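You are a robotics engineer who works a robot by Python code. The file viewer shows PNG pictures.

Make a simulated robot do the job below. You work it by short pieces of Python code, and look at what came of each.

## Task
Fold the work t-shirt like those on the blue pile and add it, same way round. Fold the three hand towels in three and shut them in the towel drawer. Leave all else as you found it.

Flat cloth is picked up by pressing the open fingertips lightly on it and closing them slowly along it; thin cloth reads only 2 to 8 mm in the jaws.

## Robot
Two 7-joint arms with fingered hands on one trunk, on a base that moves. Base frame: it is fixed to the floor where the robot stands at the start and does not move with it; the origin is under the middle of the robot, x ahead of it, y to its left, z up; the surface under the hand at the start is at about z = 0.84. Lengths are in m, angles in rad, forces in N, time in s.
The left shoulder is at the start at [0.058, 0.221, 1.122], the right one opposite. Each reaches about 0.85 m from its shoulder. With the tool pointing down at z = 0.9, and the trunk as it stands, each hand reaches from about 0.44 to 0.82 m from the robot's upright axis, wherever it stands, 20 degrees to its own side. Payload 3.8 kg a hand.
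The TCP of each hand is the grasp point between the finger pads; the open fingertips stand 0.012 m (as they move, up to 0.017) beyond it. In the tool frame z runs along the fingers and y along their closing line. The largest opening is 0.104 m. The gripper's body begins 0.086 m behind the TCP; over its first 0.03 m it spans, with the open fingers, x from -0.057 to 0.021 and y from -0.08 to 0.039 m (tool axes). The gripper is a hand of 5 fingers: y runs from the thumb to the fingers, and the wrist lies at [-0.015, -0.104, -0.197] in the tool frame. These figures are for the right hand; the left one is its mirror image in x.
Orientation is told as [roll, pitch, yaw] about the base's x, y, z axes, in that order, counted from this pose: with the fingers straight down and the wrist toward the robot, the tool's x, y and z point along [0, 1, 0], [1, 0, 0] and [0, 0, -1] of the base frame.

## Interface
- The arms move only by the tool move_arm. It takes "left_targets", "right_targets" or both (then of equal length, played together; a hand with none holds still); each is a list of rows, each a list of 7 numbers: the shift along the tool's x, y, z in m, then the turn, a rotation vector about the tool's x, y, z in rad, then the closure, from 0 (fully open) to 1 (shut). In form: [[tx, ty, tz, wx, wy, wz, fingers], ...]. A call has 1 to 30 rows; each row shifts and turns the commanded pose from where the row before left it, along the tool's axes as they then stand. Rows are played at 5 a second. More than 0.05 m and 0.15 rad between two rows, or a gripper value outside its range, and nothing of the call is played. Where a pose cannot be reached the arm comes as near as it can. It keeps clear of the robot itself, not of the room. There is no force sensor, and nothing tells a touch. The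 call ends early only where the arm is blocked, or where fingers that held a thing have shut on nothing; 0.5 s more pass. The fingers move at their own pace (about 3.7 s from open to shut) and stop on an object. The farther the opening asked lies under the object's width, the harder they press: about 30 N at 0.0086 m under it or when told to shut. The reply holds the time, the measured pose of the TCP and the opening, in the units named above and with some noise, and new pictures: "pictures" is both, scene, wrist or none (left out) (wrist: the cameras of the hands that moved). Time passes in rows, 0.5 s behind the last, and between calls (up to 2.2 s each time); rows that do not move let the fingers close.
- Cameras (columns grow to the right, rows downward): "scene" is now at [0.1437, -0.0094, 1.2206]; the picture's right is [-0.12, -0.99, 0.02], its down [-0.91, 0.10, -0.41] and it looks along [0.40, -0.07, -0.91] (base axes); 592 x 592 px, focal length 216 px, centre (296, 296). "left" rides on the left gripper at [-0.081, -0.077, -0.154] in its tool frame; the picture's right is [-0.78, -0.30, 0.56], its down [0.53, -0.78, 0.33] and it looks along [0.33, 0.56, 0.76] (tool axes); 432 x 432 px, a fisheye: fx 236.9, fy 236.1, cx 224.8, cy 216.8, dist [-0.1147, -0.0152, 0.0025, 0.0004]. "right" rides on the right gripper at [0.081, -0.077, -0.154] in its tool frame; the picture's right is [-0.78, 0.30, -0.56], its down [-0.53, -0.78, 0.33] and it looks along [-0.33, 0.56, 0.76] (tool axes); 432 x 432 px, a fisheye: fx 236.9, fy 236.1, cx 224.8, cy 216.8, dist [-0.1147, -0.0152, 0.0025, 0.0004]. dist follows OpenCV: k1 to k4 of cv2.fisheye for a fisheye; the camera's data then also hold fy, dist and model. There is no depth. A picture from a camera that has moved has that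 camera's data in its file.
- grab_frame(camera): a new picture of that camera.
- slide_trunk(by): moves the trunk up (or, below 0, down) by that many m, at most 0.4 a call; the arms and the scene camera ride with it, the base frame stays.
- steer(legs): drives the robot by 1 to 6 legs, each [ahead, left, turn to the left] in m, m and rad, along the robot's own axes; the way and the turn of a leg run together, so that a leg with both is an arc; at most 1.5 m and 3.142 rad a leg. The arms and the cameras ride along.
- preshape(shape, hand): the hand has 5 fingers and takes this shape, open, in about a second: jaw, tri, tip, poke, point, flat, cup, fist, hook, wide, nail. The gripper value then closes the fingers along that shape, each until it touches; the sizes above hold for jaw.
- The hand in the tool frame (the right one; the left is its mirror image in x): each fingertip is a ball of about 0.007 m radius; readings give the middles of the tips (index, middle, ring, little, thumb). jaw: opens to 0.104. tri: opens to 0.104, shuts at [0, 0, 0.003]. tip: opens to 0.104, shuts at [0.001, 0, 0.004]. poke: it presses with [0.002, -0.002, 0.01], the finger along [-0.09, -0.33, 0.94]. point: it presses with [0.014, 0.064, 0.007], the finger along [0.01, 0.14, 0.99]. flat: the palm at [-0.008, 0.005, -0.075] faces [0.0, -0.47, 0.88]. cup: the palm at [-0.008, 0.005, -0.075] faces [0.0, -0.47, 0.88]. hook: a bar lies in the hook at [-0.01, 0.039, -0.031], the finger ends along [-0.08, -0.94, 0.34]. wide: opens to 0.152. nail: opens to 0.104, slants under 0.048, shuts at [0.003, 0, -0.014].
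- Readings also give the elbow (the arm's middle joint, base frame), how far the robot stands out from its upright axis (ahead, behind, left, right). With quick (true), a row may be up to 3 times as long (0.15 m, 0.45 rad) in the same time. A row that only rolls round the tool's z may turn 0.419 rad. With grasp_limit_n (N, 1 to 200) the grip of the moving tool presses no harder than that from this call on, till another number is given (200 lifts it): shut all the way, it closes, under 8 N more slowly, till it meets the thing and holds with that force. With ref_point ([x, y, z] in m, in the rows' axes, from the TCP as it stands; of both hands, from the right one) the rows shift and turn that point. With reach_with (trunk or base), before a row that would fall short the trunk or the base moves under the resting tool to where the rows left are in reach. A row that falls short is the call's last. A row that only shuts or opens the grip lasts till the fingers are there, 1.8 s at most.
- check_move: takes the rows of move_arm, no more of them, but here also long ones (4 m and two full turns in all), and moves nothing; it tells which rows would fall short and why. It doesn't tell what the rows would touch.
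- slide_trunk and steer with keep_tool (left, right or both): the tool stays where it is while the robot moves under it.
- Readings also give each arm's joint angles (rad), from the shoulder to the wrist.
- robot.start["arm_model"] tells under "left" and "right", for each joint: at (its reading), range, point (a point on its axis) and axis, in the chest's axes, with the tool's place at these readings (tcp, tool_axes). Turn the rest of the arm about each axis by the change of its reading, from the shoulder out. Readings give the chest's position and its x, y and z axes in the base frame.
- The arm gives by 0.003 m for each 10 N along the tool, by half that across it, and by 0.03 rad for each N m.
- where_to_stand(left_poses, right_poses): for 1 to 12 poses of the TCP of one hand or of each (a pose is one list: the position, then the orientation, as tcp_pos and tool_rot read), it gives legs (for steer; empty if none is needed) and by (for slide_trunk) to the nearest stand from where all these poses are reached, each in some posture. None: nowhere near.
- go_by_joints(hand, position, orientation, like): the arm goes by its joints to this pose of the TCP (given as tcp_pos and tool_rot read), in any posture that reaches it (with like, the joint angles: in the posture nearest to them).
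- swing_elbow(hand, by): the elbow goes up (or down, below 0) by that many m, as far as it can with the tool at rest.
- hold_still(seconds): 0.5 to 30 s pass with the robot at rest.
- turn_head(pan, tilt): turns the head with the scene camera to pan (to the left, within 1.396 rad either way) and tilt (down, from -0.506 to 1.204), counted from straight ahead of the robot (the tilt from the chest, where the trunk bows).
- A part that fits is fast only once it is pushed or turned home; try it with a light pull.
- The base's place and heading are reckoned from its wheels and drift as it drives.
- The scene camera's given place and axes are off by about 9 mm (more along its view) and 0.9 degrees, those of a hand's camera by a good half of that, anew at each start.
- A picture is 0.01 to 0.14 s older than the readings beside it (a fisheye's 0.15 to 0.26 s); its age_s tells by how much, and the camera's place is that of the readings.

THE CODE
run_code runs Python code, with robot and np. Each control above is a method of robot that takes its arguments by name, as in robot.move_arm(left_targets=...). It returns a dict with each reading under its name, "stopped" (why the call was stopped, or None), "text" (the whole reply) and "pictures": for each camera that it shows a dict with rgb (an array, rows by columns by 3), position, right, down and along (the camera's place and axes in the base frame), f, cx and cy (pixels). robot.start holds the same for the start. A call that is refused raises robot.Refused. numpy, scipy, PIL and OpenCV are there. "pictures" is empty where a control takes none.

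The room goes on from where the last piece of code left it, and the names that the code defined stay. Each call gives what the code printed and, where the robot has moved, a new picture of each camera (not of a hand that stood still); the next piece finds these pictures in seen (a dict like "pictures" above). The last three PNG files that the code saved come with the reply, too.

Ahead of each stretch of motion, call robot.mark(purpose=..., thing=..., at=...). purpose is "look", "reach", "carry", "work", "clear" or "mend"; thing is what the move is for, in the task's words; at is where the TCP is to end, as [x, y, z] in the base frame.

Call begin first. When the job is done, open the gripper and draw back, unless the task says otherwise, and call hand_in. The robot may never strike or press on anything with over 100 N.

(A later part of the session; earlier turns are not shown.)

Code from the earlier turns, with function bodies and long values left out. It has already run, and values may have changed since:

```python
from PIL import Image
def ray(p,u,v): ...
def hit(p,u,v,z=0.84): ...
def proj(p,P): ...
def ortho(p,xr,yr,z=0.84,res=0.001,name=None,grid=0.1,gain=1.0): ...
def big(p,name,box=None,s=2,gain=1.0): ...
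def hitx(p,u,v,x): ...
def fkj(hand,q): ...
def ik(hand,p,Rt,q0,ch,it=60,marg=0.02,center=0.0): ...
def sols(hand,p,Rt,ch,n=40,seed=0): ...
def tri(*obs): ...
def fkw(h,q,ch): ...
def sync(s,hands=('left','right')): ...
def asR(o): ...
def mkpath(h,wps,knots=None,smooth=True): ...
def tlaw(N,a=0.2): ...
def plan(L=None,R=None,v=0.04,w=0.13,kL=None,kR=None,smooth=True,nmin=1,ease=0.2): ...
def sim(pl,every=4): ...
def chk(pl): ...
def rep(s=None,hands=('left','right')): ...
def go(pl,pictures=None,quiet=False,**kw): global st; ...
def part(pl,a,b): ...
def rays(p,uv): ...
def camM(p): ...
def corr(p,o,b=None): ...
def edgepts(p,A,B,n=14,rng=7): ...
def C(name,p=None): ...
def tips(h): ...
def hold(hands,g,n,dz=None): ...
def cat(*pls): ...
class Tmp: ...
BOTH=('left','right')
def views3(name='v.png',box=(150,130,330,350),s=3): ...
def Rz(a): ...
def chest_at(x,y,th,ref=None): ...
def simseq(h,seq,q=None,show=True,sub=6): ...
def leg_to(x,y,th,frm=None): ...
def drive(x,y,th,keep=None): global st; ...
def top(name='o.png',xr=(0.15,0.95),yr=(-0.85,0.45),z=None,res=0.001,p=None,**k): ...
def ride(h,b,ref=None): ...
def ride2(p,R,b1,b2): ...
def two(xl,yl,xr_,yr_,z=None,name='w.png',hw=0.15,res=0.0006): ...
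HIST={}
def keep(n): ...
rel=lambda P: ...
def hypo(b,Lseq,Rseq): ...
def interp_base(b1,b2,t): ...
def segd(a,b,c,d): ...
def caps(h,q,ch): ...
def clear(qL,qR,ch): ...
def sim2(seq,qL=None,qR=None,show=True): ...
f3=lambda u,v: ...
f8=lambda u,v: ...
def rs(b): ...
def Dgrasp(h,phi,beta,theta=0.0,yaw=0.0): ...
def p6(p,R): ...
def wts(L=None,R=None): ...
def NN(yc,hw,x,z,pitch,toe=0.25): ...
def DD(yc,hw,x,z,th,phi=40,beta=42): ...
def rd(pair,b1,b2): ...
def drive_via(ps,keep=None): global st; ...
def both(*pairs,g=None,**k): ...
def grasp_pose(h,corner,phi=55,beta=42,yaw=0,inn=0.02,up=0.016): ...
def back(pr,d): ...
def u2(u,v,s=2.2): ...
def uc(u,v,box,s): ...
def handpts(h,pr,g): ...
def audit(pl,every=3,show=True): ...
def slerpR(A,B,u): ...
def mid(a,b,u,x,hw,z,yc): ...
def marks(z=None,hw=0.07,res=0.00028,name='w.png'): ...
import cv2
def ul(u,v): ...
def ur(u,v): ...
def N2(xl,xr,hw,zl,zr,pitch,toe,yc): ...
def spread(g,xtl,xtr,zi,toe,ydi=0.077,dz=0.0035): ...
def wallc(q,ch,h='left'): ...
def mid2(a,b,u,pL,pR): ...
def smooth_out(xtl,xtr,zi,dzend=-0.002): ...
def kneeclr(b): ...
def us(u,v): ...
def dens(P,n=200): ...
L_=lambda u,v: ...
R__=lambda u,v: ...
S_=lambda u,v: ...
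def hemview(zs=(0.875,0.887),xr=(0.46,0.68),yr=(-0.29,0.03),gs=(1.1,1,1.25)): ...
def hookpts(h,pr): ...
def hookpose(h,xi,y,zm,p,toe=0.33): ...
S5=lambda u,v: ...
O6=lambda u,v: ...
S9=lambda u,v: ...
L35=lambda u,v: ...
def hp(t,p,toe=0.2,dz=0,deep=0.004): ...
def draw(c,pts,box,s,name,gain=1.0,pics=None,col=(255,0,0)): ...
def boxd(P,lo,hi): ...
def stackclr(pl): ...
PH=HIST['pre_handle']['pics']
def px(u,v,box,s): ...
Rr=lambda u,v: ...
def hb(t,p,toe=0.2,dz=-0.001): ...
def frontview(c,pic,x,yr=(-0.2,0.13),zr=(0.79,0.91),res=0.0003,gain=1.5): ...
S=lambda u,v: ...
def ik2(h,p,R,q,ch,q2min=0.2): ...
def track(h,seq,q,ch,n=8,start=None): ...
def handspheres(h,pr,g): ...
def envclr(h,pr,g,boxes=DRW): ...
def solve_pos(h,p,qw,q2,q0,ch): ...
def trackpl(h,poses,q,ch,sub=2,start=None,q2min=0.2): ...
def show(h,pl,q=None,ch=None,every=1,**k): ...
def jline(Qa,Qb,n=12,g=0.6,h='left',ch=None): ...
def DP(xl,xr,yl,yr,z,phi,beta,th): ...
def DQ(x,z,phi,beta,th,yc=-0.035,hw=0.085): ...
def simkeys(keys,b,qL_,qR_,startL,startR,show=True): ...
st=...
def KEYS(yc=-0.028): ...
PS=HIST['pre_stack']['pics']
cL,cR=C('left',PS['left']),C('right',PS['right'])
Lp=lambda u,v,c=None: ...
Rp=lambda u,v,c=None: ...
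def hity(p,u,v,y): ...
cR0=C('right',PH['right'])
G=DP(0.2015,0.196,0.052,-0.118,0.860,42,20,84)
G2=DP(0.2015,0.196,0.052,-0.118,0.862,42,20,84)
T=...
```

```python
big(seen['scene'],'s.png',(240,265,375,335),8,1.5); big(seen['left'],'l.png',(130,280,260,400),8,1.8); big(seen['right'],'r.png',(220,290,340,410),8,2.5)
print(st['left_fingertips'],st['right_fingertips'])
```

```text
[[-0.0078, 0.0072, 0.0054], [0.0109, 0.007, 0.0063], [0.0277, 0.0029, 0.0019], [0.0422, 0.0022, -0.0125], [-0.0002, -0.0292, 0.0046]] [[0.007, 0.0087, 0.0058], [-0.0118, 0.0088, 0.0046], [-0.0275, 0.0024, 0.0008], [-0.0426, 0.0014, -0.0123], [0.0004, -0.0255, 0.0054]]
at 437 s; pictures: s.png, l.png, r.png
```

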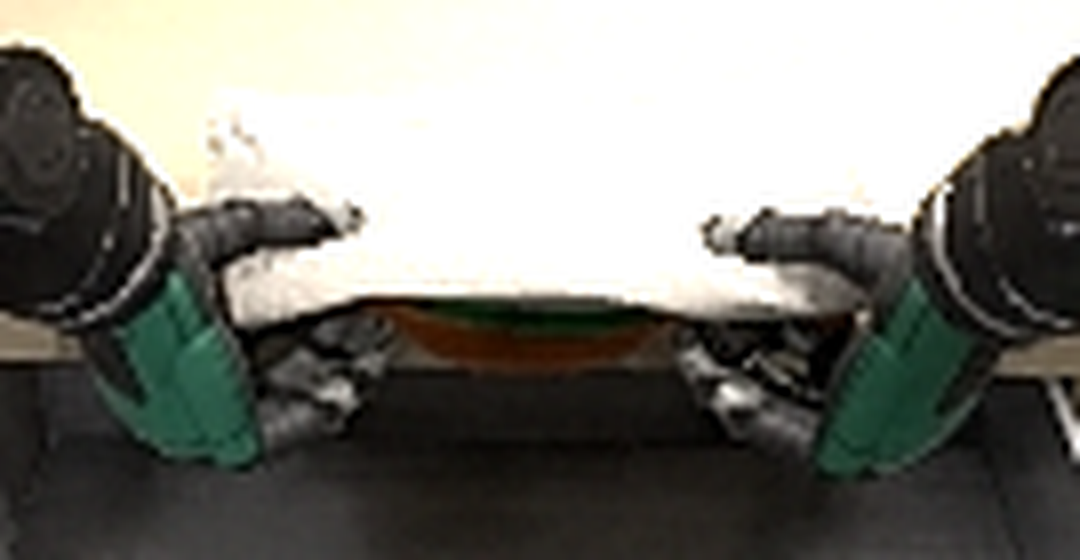

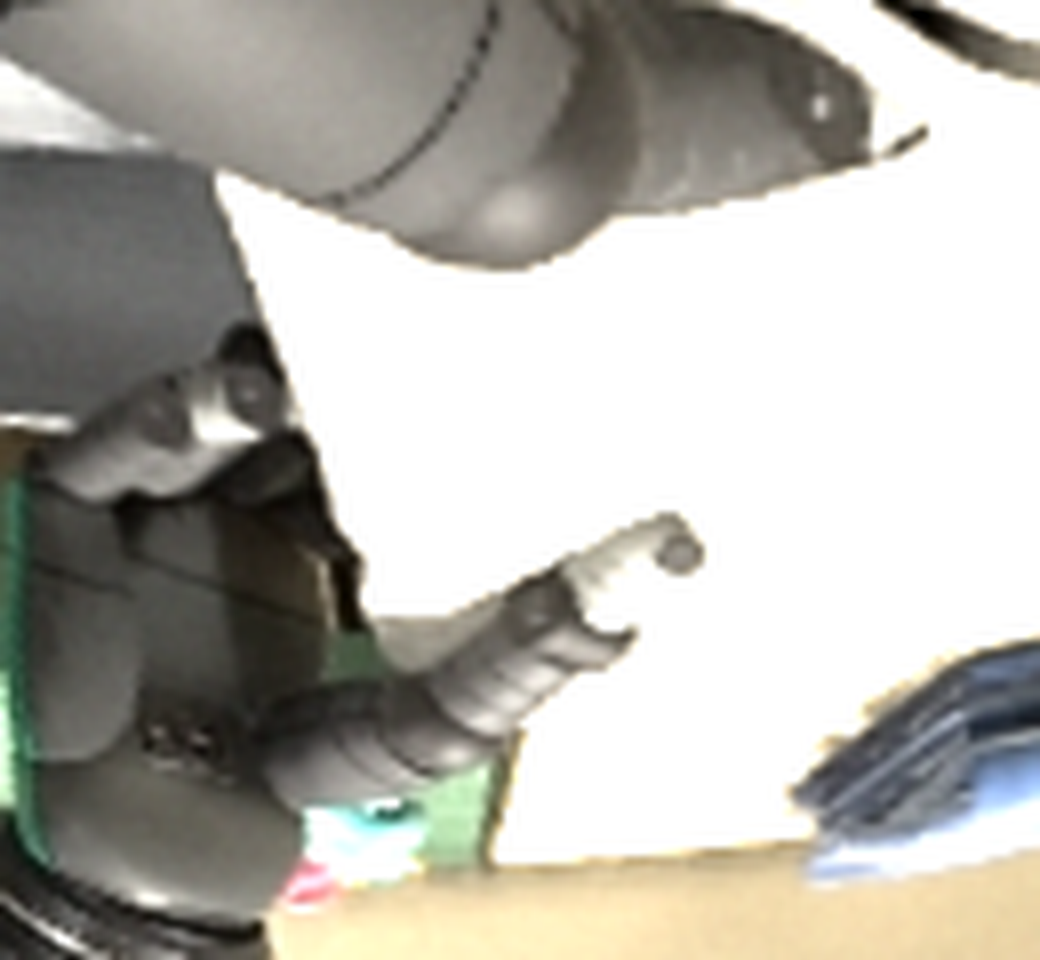

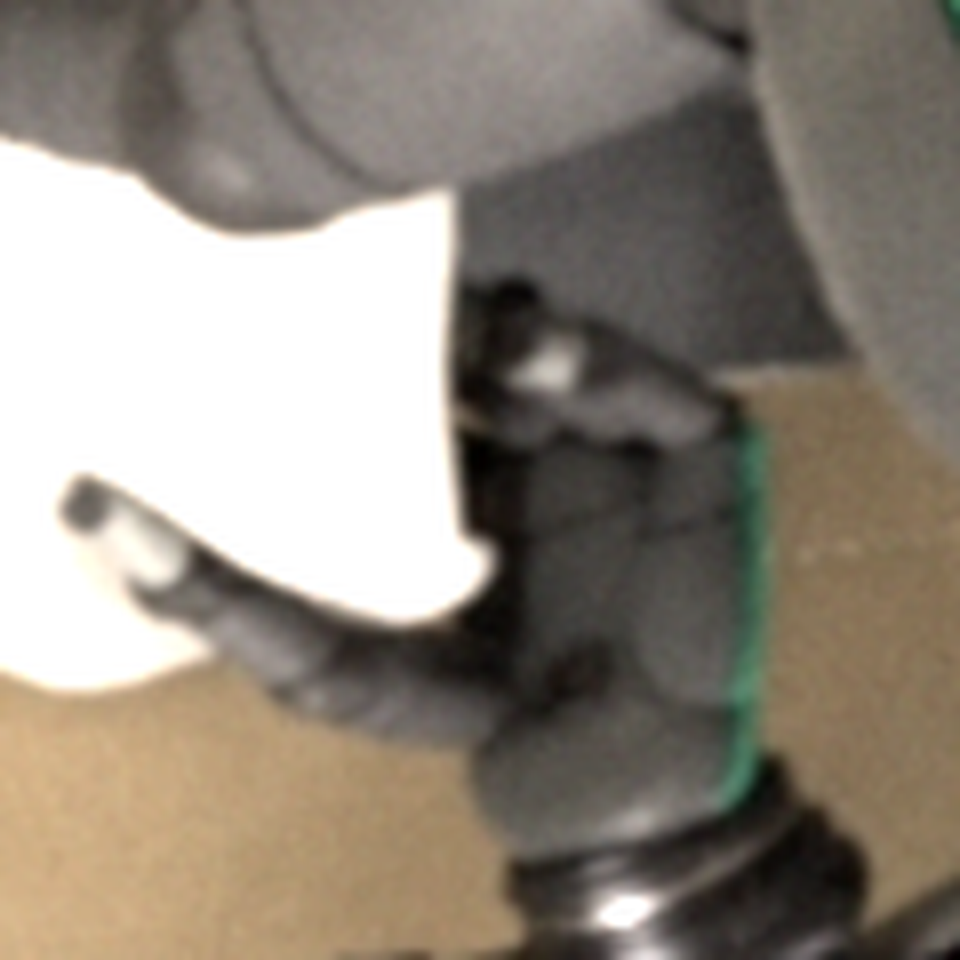

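```python
robot.mark(purpose='carry',thing='hand towels',at=[0.11,-0.03,0.745])
def DG(dx,z,phi,beta,th,dy=0.0,sp=0.0): return DP(0.2015+dx,0.196+dx,0.052+dy+sp,-0.118+dy-sp,z,phi,beta,th)
pl=both(DG(-0.04,0.858,42,20,84,dy=0.002,sp=0.001),g=1.0,v=0.014)
go(pl,pictures='both'); keep('pull4')
big(st['pictures']['left'],'l.png',(150,130,400,380),4,1.1); big(st['pictures']['right'],'r.png',(50,130,300,380),4,1.6); big(st['pictures']['scene'],'s.png',(240,265,375,345),8,1.3)
print(st['left_fingertips'],st['right_fingertips'])
```

```text
t 438.4 stopped None base [-0.5399, 0.0173, -0.02] chest [-0.5173, 0.0143, 1.1258] out [0.72, 0.36, 0.33, 0.33]
  left [0.1616, 0.0556, 0.8578] [-0.248, 1.295, 2.147] w 0.0032 elb [-0.2731, 0.239, 0.904] q [0.827, 0.059, -0.286, 1.372, 0.457, -1.36, 2.702] dev [ 0.     0.001 -0.   ]
  right [0.1552, -0.1159, 0.858] [0.265, 1.288, -2.187] w 0.0006 elb [-0.2931, -0.2389, 0.898] q [0.785, 0.112, -0.173, 1.421, 0.487, -1.41, 2.604] dev [-0.001  0.001  0.   ]
[[-0.0078, 0.0072, 0.0054], [0.0109, 0.007, 0.0063], [0.0277, 0.0029, 0.0019], [0.0422, 0.0022, -0.0125], [-0.0002, -0.0292, 0.0046]] [[0.0062, 0.0061, 0.0047], [-0.0108, 0.0069, 0.0048], [-0.0275, 0.0024, 0.0008], [-0.0426, 0.0014, -0.0123], [-0.0008, -0.0265, 0.0048]]
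at 438 s; pictures: scene, right, left, l.png, r.png, s.png
```

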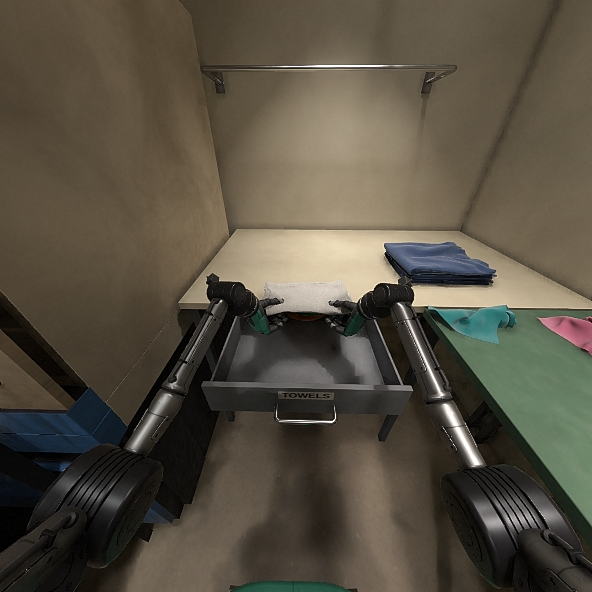

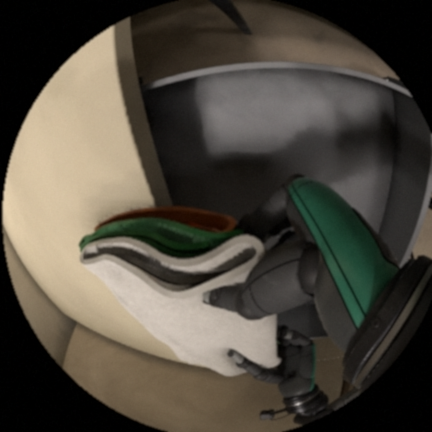

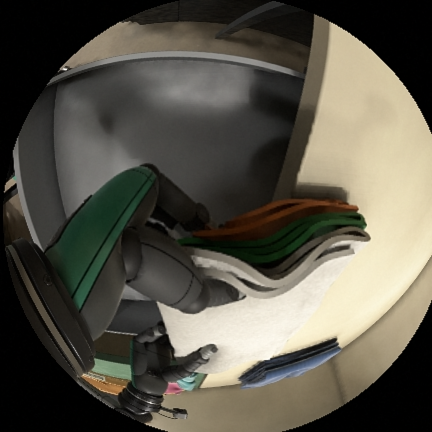

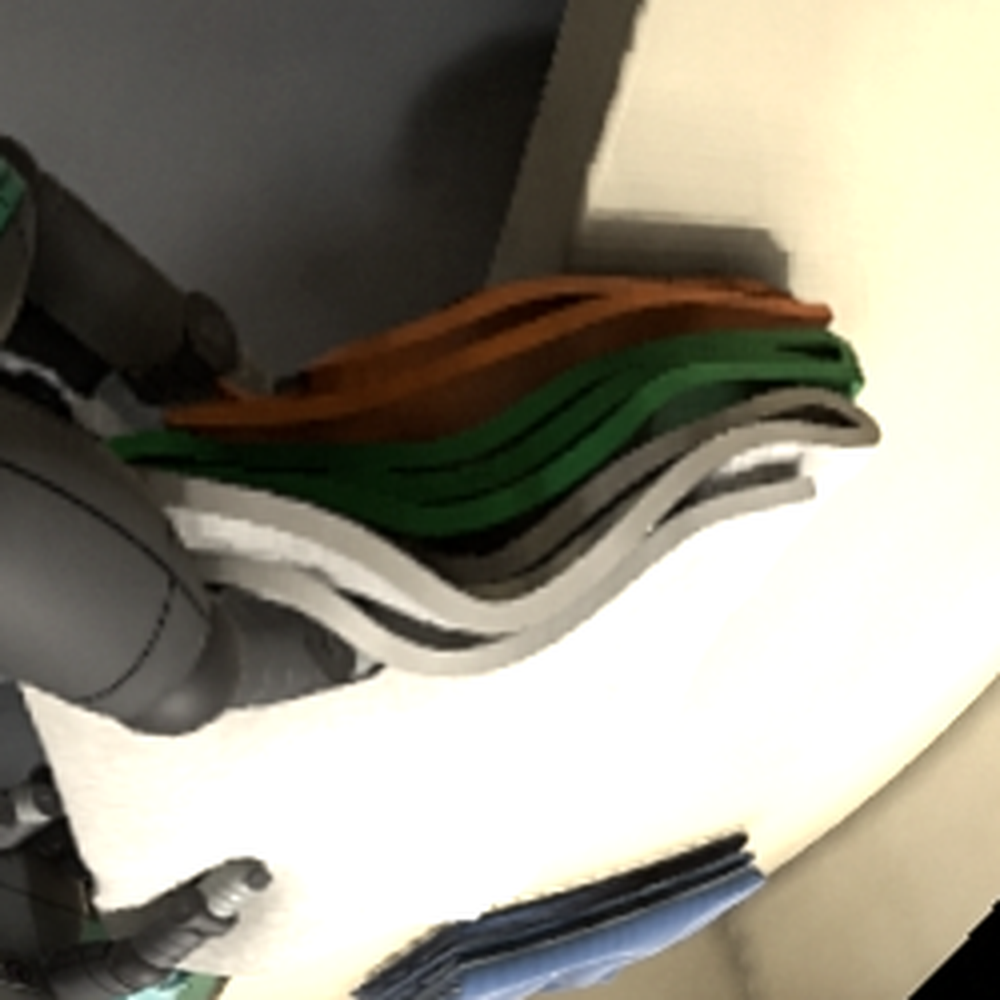

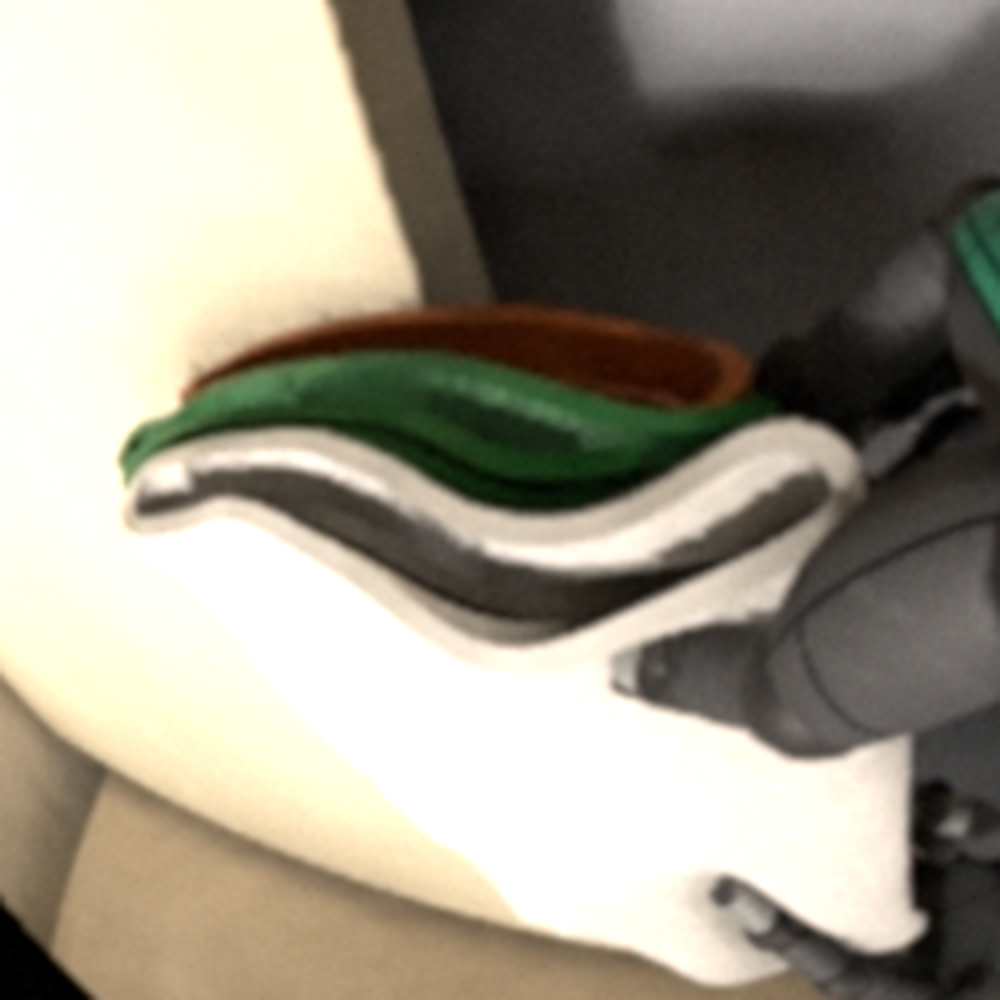

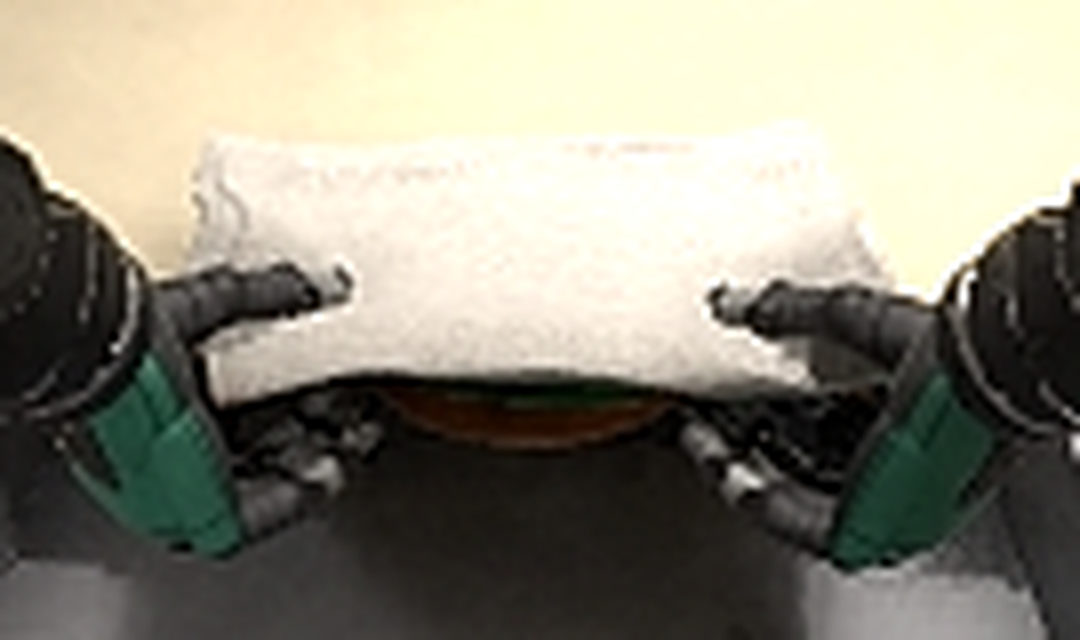

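```python
pl=both(DG(-0.074,0.836,43,25,84,dy=0.004,sp=0.002),DG(-0.104,0.792,44,32,84,dy=0.007,sp=0.003),DG(-0.126,0.752,45,39,84,dy=0.008,sp=0.004),g=1.0,v=0.02)
for h in BOTH:
    show(h,pl); print([envclr(h,(p,R),0.98) for p,R,g in pl[h][1]][-1])
chk(pl)
```

```text
0 [0.153 0.056 0.854] q [ 0.81  0.06 -0.3   1.4   0.45 -1.39  2.71] b [-1.25 -0.6 ] elb [-0.277  0.24   0.901] env 0.038 
1 [0.138 0.057 0.845] q [ 0.78  0.08 -0.31  1.45  0.44 -1.43  2.73] b [-1.29 -0.6 ] elb [-0.284  0.243  0.895] env 0.053 
2 [0.125 0.058 0.834] q [ 0.75  0.08 -0.32  1.48  0.42 -1.46  2.74] b [-1.33 -0.6 ] elb [-0.291  0.246  0.89 ] env 0.066 
3 [0.115 0.06  0.821] q [ 0.73  0.09 -0.34  1.5   0.41 -1.48  2.75] b [-1.36 -0.59] elb [-0.296  0.248  0.886] env 0.063 
4 [0.105 0.061 0.806] q [ 0.75  0.2  -0.46  1.5   0.5  -1.46  2.84] b [-1.28 -0.7 ] elb [-0.293  0.274  0.891] env 0.053 
5 [0.097 0.062 0.79 ] q [ 0.74  0.2  -0.48  1.5   0.49 -1.47  2.85] b [-1.3  -0.69] elb [-0.296  0.275  0.889] env 0.044 
6 [0.088 0.063 0.775] q [ 0.73  0.2  -0.5   1.49  0.47 -1.49  2.85] b [-1.33 -0.68] elb [-0.298  0.274  0.887] env 0.033 
7 [0.08  0.064 0.76 ] q [ 0.72  0.2  -0.52  1.48  0.46 -1.51  2.86] b [-1.35 -0.67] elb [-0.3    0.273  0.885] env 0.02 
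8 [0.076 0.064 0.752] q [ 0.72  0.2  -0.54  1.47  0.46 -1.52  2.86] b [-1.36 -0.67] elb [-0.3    0.273  0.885] env 0.013 
[0.018, 0.057, 0.286, 0.012, 0.124]
0 [ 0.147 -0.117  0.854] q [ 0.77  0.12 -0.18  1.44  0.49 -1.43  2.61] b [-1.26 -0.67] elb [-0.297 -0.241  0.895] env 0.044 
1 [ 0.132 -0.116  0.845] q [ 0.73  0.13 -0.19  1.49  0.47 -1.47  2.62] b [-1.31 -0.67] elb [-0.305 -0.244  0.889] env 0.059 
2 [ 0.12  -0.116  0.834] q [ 0.71  0.14 -0.2   1.52  0.46 -1.5   2.63] b [-1.34 -0.67] elb [-0.311 -0.245  0.884] env 0.067 
3 [ 0.109 -0.115  0.821] q [ 0.7   0.2  -0.28  1.54  0.51 -1.49  2.7 ] b [-1.3  -0.72] elb [-0.315 -0.262  0.884] env 0.057 
4 [ 0.1   -0.114  0.805] q [ 0.68  0.21 -0.3   1.55  0.49 -1.51  2.7 ] b [-1.33 -0.71] elb [-0.32  -0.263  0.881] env 0.046 
5 [ 0.091 -0.114  0.79 ] q [ 0.66  0.21 -0.32  1.55  0.47 -1.52  2.71] b [-1.35 -0.69] elb [-0.324 -0.263  0.879] env 0.038 
6 [ 0.082 -0.114  0.775] q [ 0.65  0.21 -0.34  1.54  0.45 -1.54  2.72] b [-1.38 -0.67] elb [-0.327 -0.263  0.877] env 0.027 
7 [ 0.074 -0.114  0.76 ] q [ 0.64  0.21 -0.36  1.53  0.44 -1.55  2.73] b [-1.41 -0.65] elb [-0.329 -0.263  0.875] env 0.016 
8 [ 0.07  -0.114  0.752] q [ 0.64  0.21 -0.37  1.52  0.42 -1.56  2.73] b [-1.42 -0.64] elb [-0.33  -0.262  0.875] env 0.012 
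[0.012, 0.284, 0.06, 0.012, 0.129]
CHECK: every row is in reach
at 439 s; pictures: scene
```

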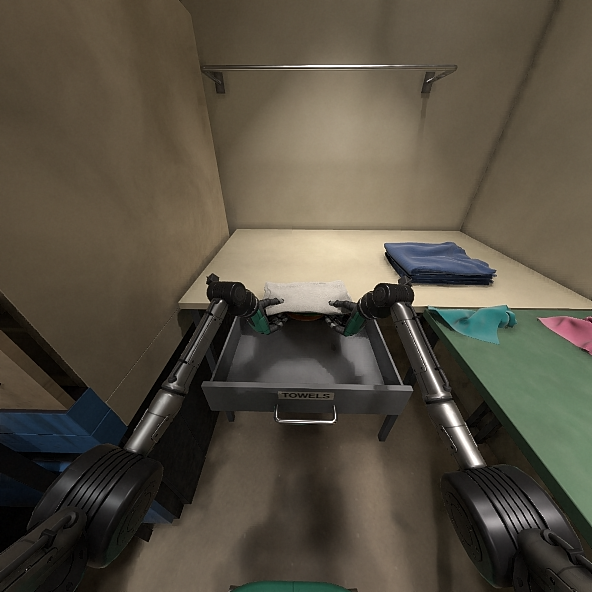

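```python
go(pl,pictures='both'); keep('laid')
big(st['pictures']['left'],'l.png',(150,100,430,380),3.5,1.5); big(st['pictures']['right'],'r.png',(20,100,300,380),3.5,2.2); big(st['pictures']['scene'],'s.png',(220,280,400,400),6,1.5)
print(st['left_fingertips'],st['right_fingertips'])
```

```text
t 440.9 stopped None base [-0.5399, 0.0173, -0.02] chest [-0.5177, 0.0142, 1.1262] out [0.64, 0.36, 0.33, 0.33]
  left [0.075, 0.0644, 0.7512] [-0.131, 0.967, 2.229] w 0.0031 elb [-0.3119, 0.249, 0.875] q [0.663, 0.103, -0.415, 1.47, 0.339, -1.55, 2.775] dev [-0.001  0.    -0.001]
  right [0.0696, -0.1129, 0.7528] [0.134, 0.965, -2.269] w 0.0006 elb [-0.3351, -0.2432, 0.8691] q [0.611, 0.14, -0.297, 1.524, 0.346, -1.581, 2.663] dev [-0.     0.001  0.001]
[[-0.0067, 0.0103, 0.0066], [0.0109, 0.007, 0.0063], [0.0277, 0.0029, 0.0019], [0.0422, 0.0022, -0.0125], [-0.0013, -0.0265, 0.0037]] [[0.0062, 0.0061, 0.0047], [-0.0123, 0.0079, 0.0063], [-0.0275, 0.0024, 0.0008], [-0.0426, 0.0014, -0.0123], [-0.0017, -0.0262, 0.0045]]
at 441 s; pictures: scene, right, left, l.png, r.png, s.png
```

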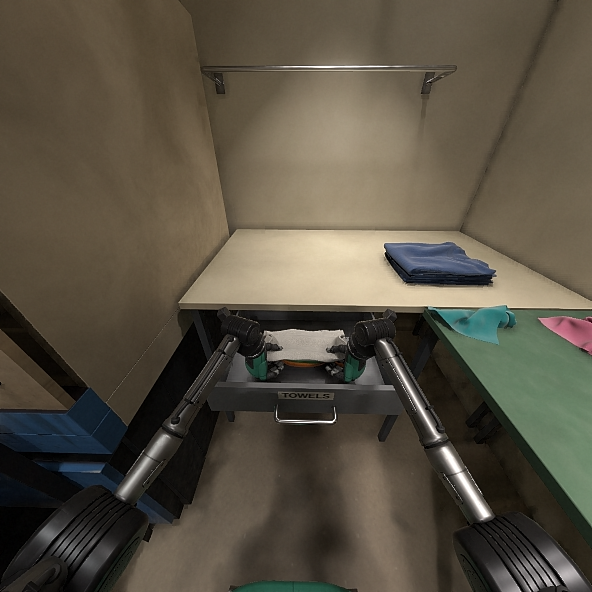

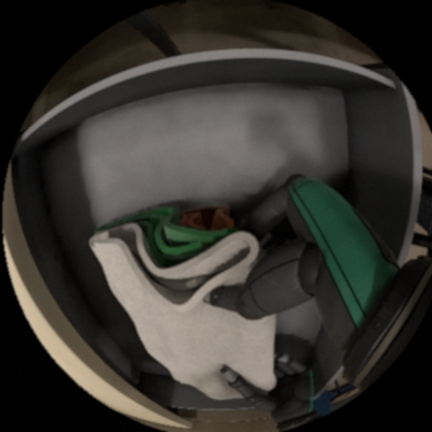

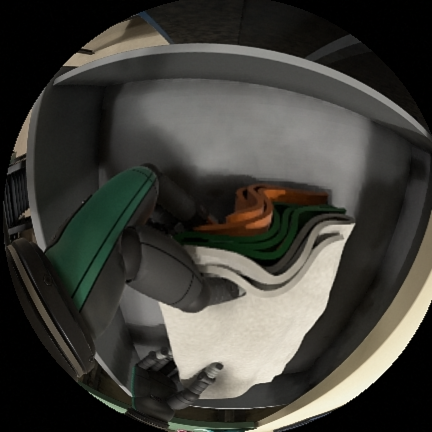

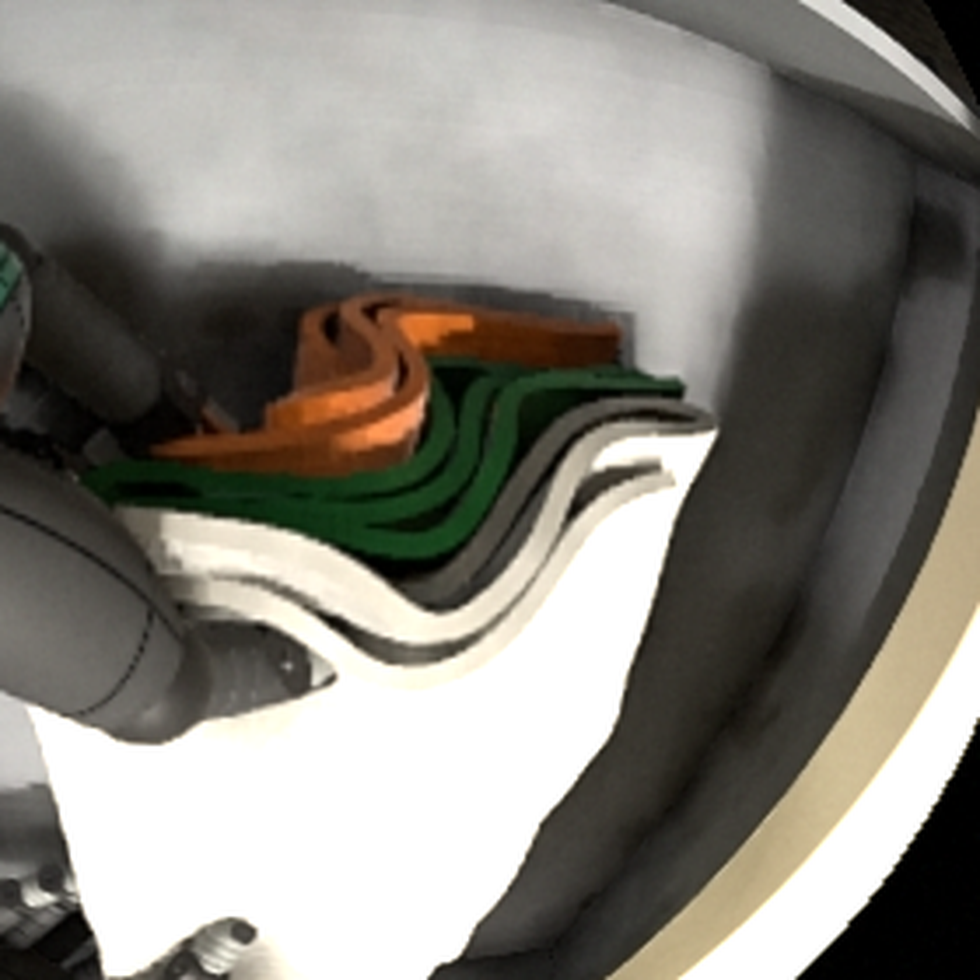

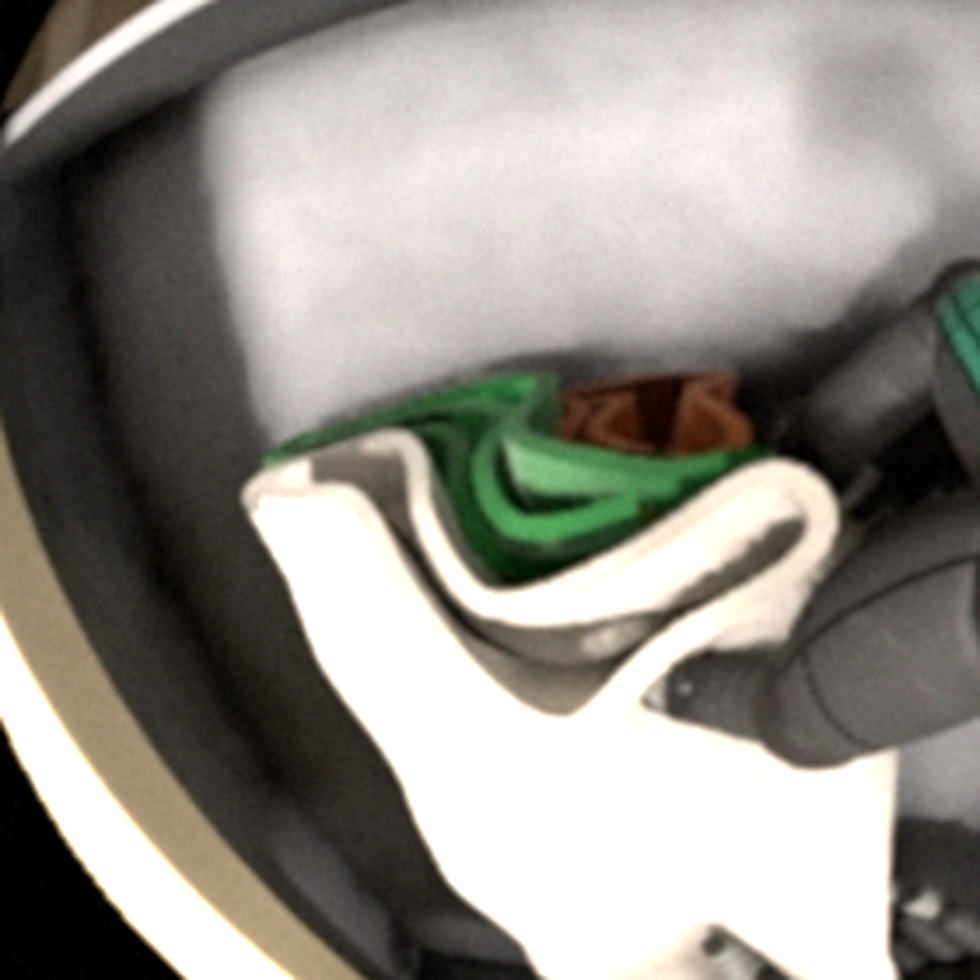

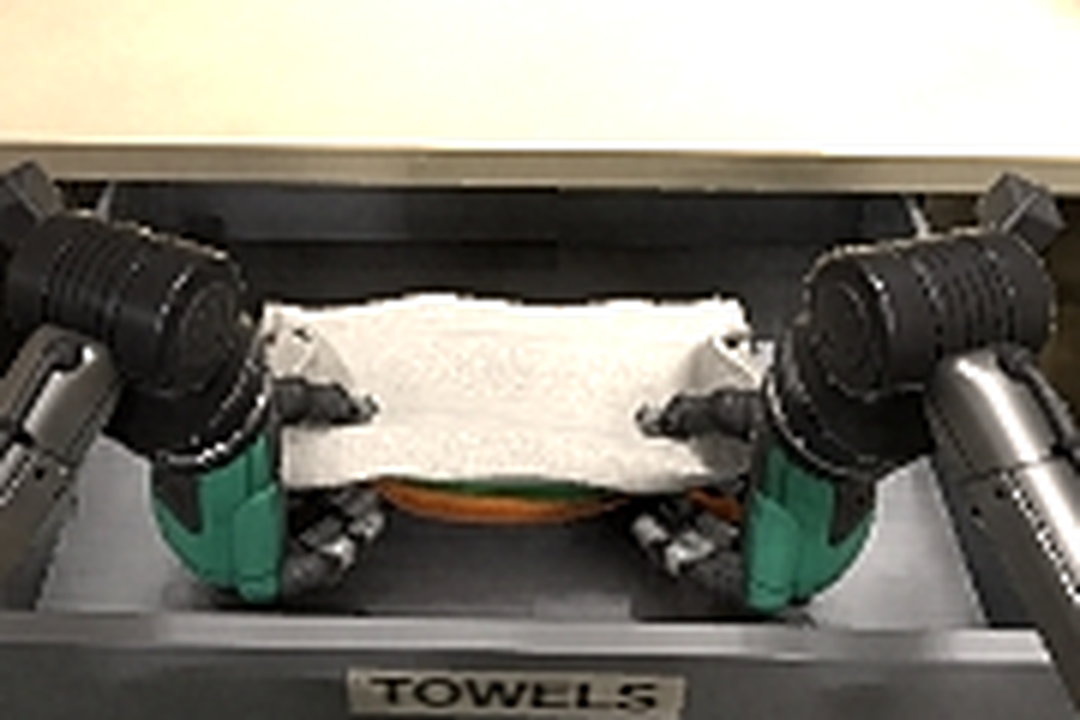

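```python
PL=HIST['laid']['pics']
def sideview(c,pic,y,xr=(0.0,0.24),zr=(0.69,0.82),res=0.0002,gain=1.5):
    p=C(c,pic); xs=np.arange(xr[0],xr[1],res); zs=np.arange(zr[1],zr[0],-res); Z,X=np.meshgrid(zs,xs,indexing='ij')
    Pp=np.stack([X,np.full_like(Z,y),Z],-1).reshape(-1,3); uv=proj(p,Pp).reshape(Z.shape+(2,)).astype(np.float32)
    im=cv2.remap(np.ascontiguousarray(p['rgb']),uv[...,0],uv[...,1],cv2.INTER_CUBIC); im=(255*np.clip(im*float(gain)/255,0,1)**0.7).astype(np.uint8); ov=im.copy()
    for z in np.arange(0.60,0.95,0.02):
        r=int((zr[1]-z)/res); cv2.line(ov,(0,r),(im.shape[1],r),(255,255,0),1); cv2.putText(im,'%.2f'%z,(2,r-2),0,0.4,(255,0,0),1); cv2.putText(ov,'%.2f'%z,(2,r-2),0,0.4,(255,0,0),1)
    for x in np.arange(-0.1,0.4,0.02):
        cc=int((x-xr[0])/res); cv2.line(ov,(cc,0),(cc,im.shape[0]),(255,255,0),1); cv2.putText(im,'%.2f'%x,(cc+2,12),0,0.4,(255,0,0),1); cv2.putText(ov,'%.2f'%x,(cc+2,12),0,0.4,(255,0,0),1)
    return cv2.addWeighted(ov,0.25,im,0.75,0)
Image.fromarray(sideview('left',PL['left'],0.105,gain=1.3)).save('l.png'); Image.fromarray(sideview('right',PL['right'],-0.16,gain=1.8)).save('r.png')
print(C('left',PL['left'])['position'],C('right',PL['right'])['position'])
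Pp4=HIST['pull4']['pics']
Image.fromarray(np.vstack([sideview('left',Pp4['left'],0.098,xr=(0.09,0.33),zr=(0.82,0.92),gain=1.0),sideview('right',Pp4['right'],-0.166,xr=(0.09,0.33),zr=(0.82,0.92),gain=1.4)])).save('p.png')
```

```text
[0.07  0.171 0.906] [ 0.059 -0.218  0.905]
at 441 s; pictures: l.png, r.png, p.png
```

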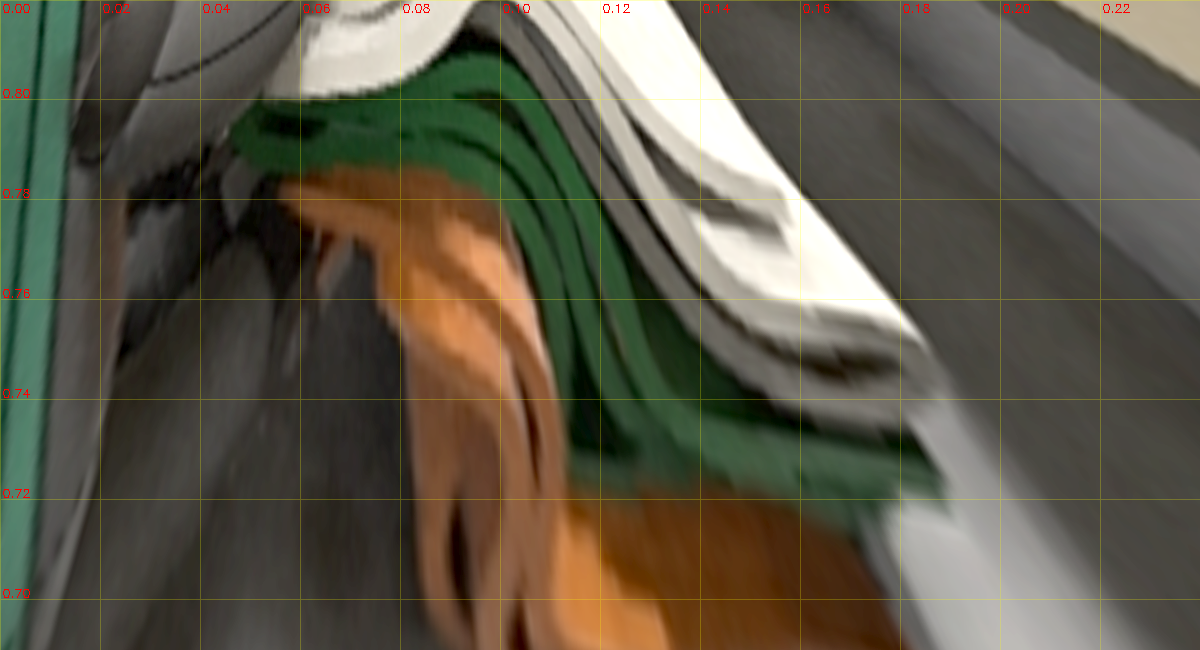

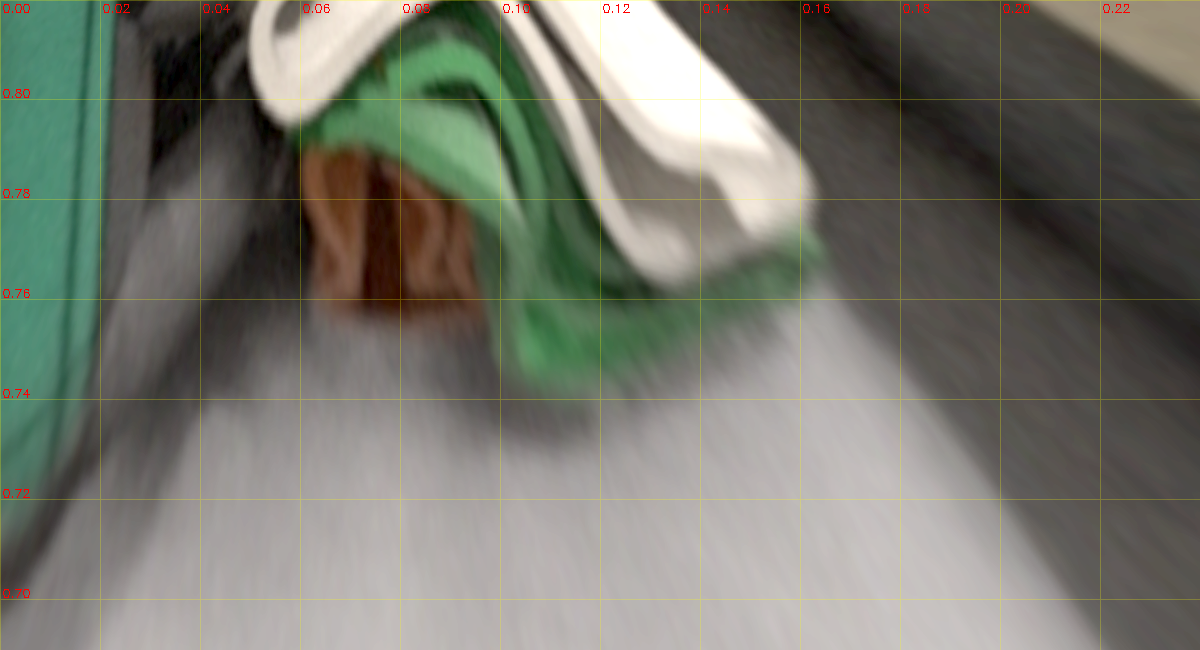

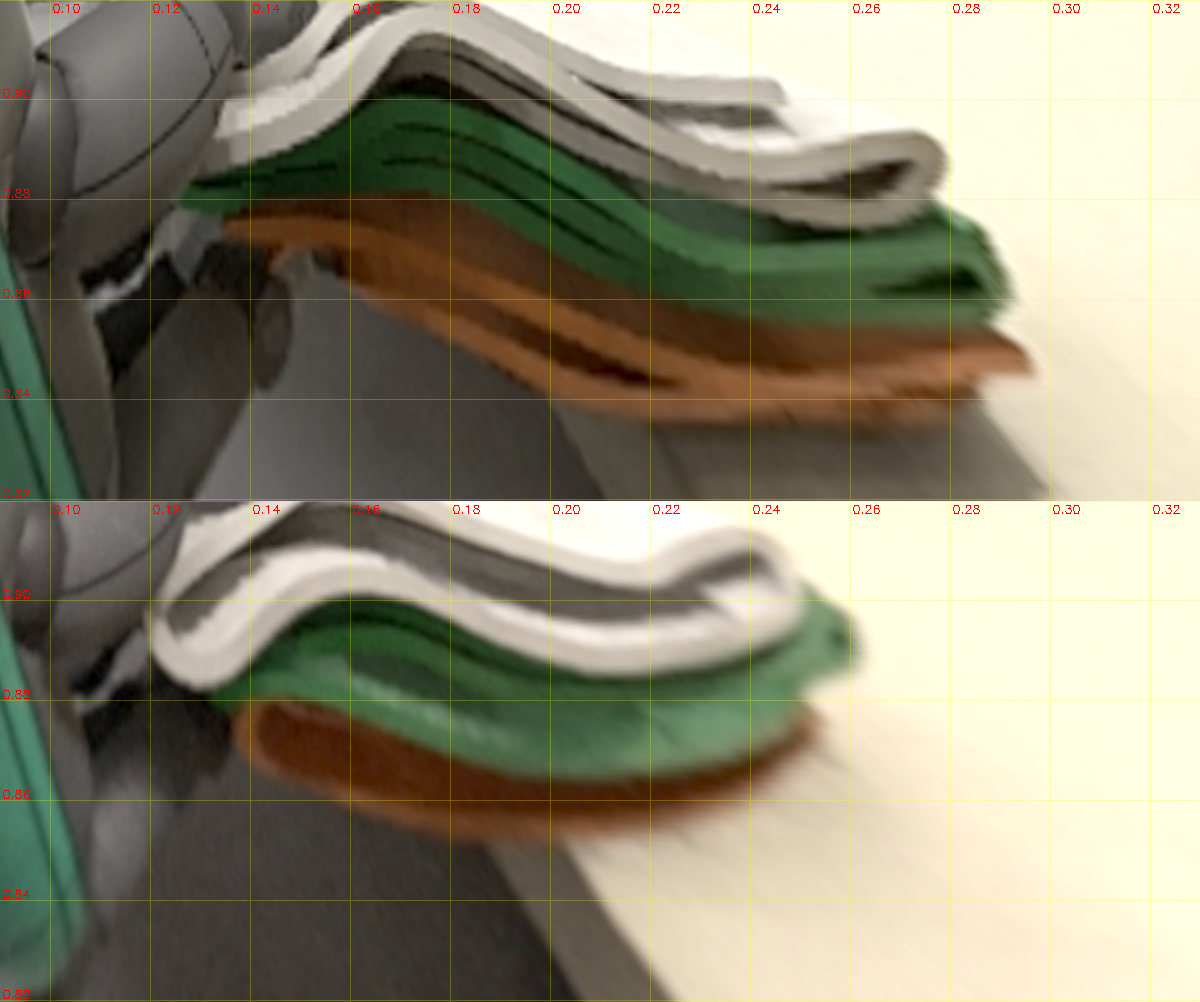

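```python
def gam(p,g=1.5,e=0.7):
    q=dict(p); q['rgb']=(255*np.clip(p['rgb']*float(g)/255,0,1)**e).astype(np.uint8); return q
ortho(gam(C('left',PL['left']),1.2),(0.0,0.26),(-0.05,0.2),z=0.72,res=0.00025,grid=0.02,name='l.png')
ortho(gam(C('right',PL['right']),1.8),(0.0,0.26),(-0.25,0.0),z=0.72,res=0.00025,grid=0.02,name='r.png')
ortho(gam(C('scene',PL['scene']),1.0),(0.0,0.30),(-0.22,0.18),z=0.72,res=0.0004,grid=0.02,name='s.png');
```

```text
at 441 s; pictures: l.png, r.png, s.png
```

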